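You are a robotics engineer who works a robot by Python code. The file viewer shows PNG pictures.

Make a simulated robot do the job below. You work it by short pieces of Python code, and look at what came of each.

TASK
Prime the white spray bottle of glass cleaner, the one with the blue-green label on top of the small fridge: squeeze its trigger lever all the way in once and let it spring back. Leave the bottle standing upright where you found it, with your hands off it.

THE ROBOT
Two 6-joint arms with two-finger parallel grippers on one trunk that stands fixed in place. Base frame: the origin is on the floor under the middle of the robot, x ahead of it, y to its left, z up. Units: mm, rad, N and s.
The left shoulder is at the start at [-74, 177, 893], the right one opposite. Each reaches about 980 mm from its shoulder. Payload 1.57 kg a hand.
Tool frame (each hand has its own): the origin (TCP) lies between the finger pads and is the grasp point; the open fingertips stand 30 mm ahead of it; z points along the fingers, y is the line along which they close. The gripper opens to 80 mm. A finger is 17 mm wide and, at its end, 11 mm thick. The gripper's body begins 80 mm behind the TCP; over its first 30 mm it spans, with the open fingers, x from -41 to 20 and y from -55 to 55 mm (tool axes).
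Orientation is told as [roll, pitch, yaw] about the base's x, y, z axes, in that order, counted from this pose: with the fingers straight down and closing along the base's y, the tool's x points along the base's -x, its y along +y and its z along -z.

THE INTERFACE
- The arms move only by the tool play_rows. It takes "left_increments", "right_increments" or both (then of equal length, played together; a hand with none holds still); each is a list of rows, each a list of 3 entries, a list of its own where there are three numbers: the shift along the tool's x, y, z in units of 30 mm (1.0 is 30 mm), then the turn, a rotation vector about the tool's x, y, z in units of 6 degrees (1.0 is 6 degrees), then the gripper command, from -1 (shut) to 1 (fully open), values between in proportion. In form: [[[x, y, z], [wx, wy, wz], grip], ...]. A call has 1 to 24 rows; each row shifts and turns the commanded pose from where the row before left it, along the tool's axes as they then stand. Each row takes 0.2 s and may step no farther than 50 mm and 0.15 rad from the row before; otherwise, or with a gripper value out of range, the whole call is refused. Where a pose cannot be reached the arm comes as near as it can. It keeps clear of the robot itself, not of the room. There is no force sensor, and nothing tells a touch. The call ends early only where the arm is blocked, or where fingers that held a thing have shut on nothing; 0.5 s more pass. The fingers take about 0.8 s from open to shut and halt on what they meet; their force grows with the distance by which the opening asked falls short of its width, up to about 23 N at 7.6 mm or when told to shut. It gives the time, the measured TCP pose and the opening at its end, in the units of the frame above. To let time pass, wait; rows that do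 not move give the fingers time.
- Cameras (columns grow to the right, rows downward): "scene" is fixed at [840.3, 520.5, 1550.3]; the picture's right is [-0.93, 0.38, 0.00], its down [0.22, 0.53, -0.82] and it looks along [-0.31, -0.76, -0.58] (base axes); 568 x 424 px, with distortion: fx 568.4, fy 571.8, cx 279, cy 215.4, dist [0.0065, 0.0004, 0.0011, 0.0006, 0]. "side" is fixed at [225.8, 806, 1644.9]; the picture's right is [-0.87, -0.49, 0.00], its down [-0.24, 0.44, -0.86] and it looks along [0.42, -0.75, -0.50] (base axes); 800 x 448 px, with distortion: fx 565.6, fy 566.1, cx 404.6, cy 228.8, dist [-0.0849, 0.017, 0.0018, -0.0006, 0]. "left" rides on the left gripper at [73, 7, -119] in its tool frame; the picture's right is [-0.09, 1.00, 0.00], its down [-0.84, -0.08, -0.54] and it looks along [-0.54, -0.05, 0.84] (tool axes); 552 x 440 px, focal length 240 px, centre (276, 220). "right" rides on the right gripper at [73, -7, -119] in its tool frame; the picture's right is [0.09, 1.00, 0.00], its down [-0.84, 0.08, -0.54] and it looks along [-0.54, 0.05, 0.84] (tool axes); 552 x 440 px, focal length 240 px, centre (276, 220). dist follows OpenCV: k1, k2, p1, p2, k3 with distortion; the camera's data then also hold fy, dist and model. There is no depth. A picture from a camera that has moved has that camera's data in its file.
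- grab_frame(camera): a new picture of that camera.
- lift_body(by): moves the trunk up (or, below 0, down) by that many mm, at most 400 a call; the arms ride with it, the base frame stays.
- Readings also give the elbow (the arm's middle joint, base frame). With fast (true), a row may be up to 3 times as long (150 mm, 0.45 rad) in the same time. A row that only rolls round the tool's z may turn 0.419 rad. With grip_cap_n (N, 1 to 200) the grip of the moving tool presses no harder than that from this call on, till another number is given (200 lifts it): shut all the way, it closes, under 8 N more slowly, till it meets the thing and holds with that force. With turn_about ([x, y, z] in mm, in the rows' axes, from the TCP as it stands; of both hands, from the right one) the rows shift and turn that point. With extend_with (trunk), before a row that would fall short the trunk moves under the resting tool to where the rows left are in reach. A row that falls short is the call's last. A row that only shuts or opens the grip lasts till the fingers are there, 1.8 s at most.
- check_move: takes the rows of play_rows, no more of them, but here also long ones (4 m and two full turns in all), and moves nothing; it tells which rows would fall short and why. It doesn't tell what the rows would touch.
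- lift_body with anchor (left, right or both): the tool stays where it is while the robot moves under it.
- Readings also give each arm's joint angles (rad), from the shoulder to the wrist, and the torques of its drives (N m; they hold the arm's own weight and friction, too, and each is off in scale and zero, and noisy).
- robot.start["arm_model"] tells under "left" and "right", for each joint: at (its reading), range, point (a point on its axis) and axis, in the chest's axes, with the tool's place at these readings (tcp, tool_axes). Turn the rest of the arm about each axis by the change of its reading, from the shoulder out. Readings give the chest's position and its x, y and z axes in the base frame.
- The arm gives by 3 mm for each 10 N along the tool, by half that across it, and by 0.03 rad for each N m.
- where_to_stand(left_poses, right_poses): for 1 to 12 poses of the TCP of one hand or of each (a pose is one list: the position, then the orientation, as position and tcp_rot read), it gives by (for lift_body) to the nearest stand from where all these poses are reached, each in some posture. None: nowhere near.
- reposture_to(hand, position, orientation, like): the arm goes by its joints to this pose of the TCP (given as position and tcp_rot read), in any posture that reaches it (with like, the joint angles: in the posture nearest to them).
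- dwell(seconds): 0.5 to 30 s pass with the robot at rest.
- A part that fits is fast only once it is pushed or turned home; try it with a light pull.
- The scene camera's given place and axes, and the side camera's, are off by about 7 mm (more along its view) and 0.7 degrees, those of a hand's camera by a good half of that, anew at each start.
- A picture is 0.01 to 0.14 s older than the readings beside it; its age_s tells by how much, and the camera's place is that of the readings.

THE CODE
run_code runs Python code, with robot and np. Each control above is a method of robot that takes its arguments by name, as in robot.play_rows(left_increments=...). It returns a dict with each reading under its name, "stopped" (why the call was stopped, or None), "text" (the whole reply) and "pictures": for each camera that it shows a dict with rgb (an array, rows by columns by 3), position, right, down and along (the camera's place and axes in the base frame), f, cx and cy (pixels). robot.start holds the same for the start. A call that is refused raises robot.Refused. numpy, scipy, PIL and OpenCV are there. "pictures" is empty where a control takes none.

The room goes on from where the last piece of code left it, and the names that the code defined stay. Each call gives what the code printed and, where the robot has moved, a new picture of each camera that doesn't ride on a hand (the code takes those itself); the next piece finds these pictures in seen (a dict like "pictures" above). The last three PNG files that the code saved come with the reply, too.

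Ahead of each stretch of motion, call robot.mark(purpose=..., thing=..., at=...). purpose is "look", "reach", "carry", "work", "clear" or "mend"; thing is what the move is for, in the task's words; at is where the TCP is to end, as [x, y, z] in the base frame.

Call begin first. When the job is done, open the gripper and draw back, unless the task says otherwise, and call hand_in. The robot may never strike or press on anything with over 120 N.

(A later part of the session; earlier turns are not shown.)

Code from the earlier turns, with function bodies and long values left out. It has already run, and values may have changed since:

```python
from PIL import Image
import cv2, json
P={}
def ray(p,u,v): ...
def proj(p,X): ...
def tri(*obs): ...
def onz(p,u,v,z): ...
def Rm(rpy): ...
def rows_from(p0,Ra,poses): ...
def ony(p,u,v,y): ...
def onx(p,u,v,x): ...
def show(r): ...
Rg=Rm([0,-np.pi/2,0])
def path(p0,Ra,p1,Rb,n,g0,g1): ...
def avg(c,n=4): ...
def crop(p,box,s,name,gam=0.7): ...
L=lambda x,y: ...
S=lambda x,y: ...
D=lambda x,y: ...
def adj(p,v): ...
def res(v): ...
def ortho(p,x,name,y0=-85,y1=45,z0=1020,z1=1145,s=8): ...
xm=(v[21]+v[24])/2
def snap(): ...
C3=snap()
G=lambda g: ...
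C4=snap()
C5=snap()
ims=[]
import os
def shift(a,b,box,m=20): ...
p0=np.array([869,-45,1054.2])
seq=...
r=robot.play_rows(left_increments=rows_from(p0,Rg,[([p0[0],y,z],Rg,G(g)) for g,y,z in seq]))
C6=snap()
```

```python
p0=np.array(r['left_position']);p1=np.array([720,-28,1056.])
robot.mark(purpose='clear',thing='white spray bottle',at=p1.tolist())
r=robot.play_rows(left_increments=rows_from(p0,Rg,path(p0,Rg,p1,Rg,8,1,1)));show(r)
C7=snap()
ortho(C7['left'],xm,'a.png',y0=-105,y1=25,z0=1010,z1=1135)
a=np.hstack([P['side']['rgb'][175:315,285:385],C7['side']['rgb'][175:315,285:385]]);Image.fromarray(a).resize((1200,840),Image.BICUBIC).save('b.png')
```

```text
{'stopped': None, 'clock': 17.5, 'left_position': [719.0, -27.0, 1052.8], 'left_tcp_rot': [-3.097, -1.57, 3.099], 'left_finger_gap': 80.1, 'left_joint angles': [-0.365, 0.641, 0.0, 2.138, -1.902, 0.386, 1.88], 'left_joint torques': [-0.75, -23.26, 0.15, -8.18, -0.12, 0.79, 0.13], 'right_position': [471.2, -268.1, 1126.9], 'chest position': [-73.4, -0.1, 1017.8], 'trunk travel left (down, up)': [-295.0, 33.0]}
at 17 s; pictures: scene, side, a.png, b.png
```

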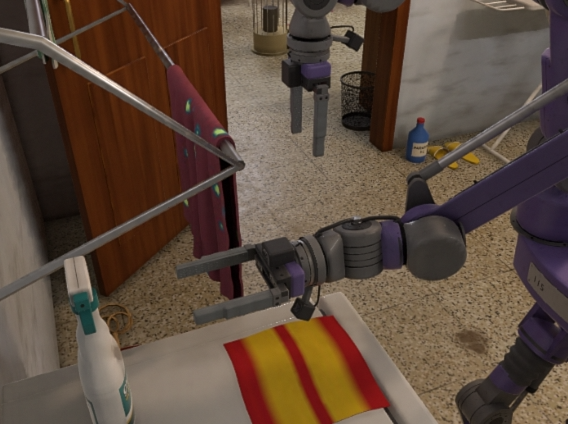

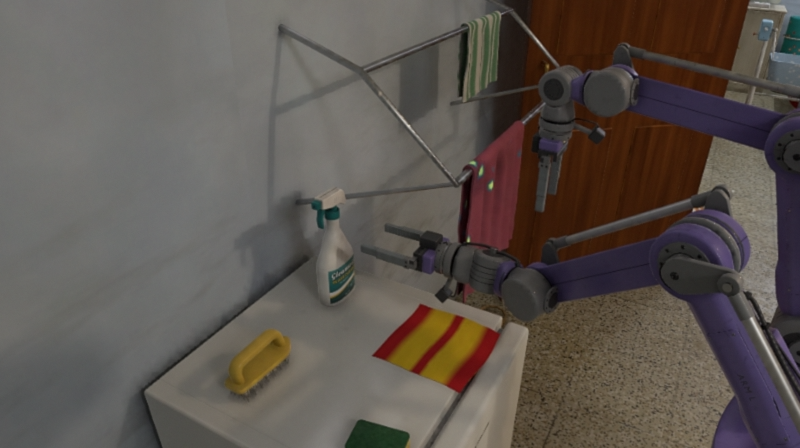

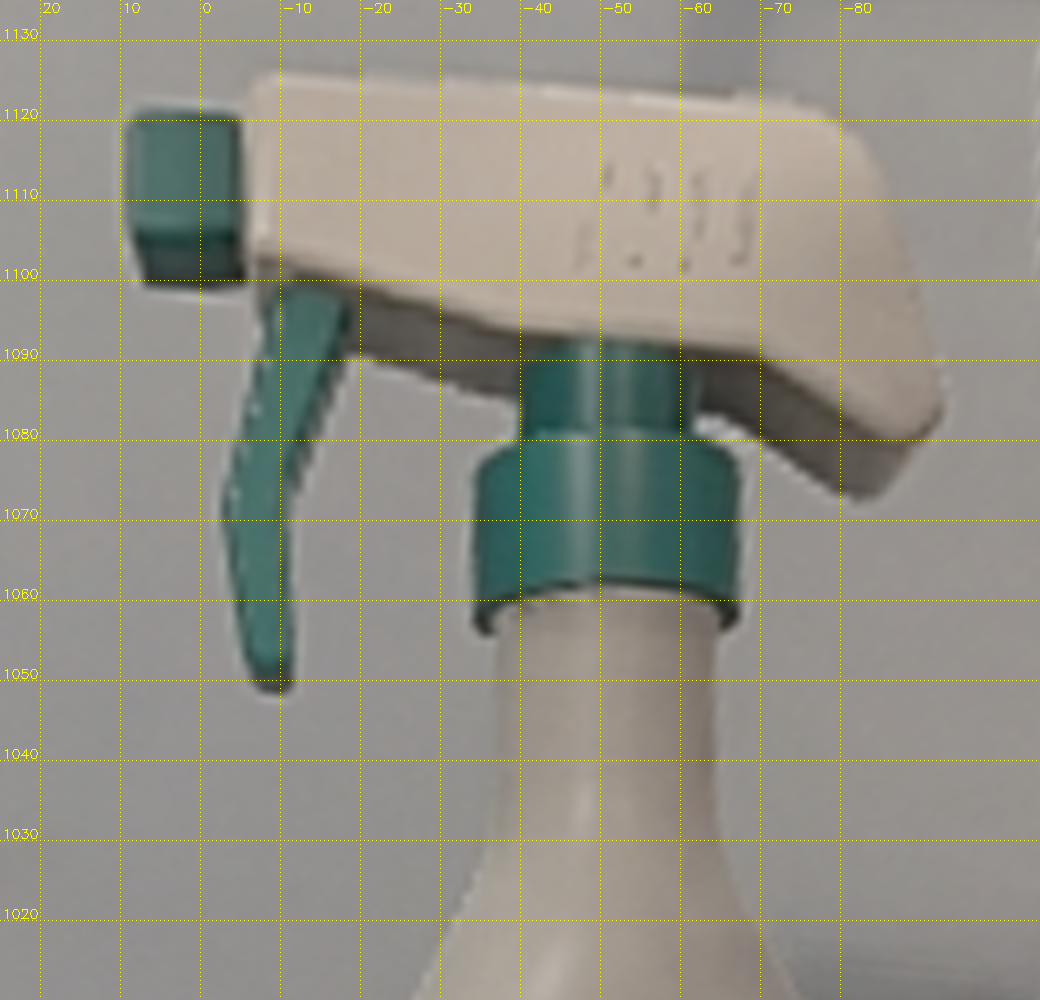

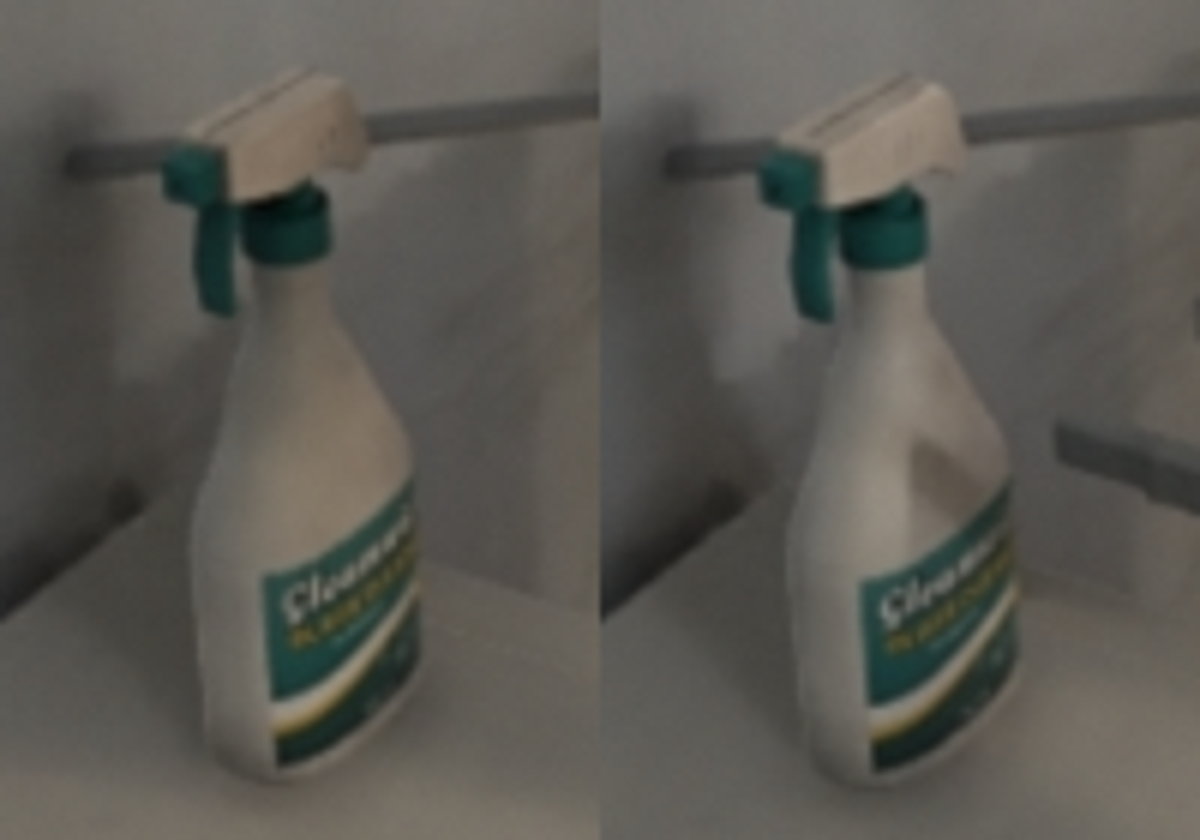

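Request:
hand_in()

```text
Handed in.
```

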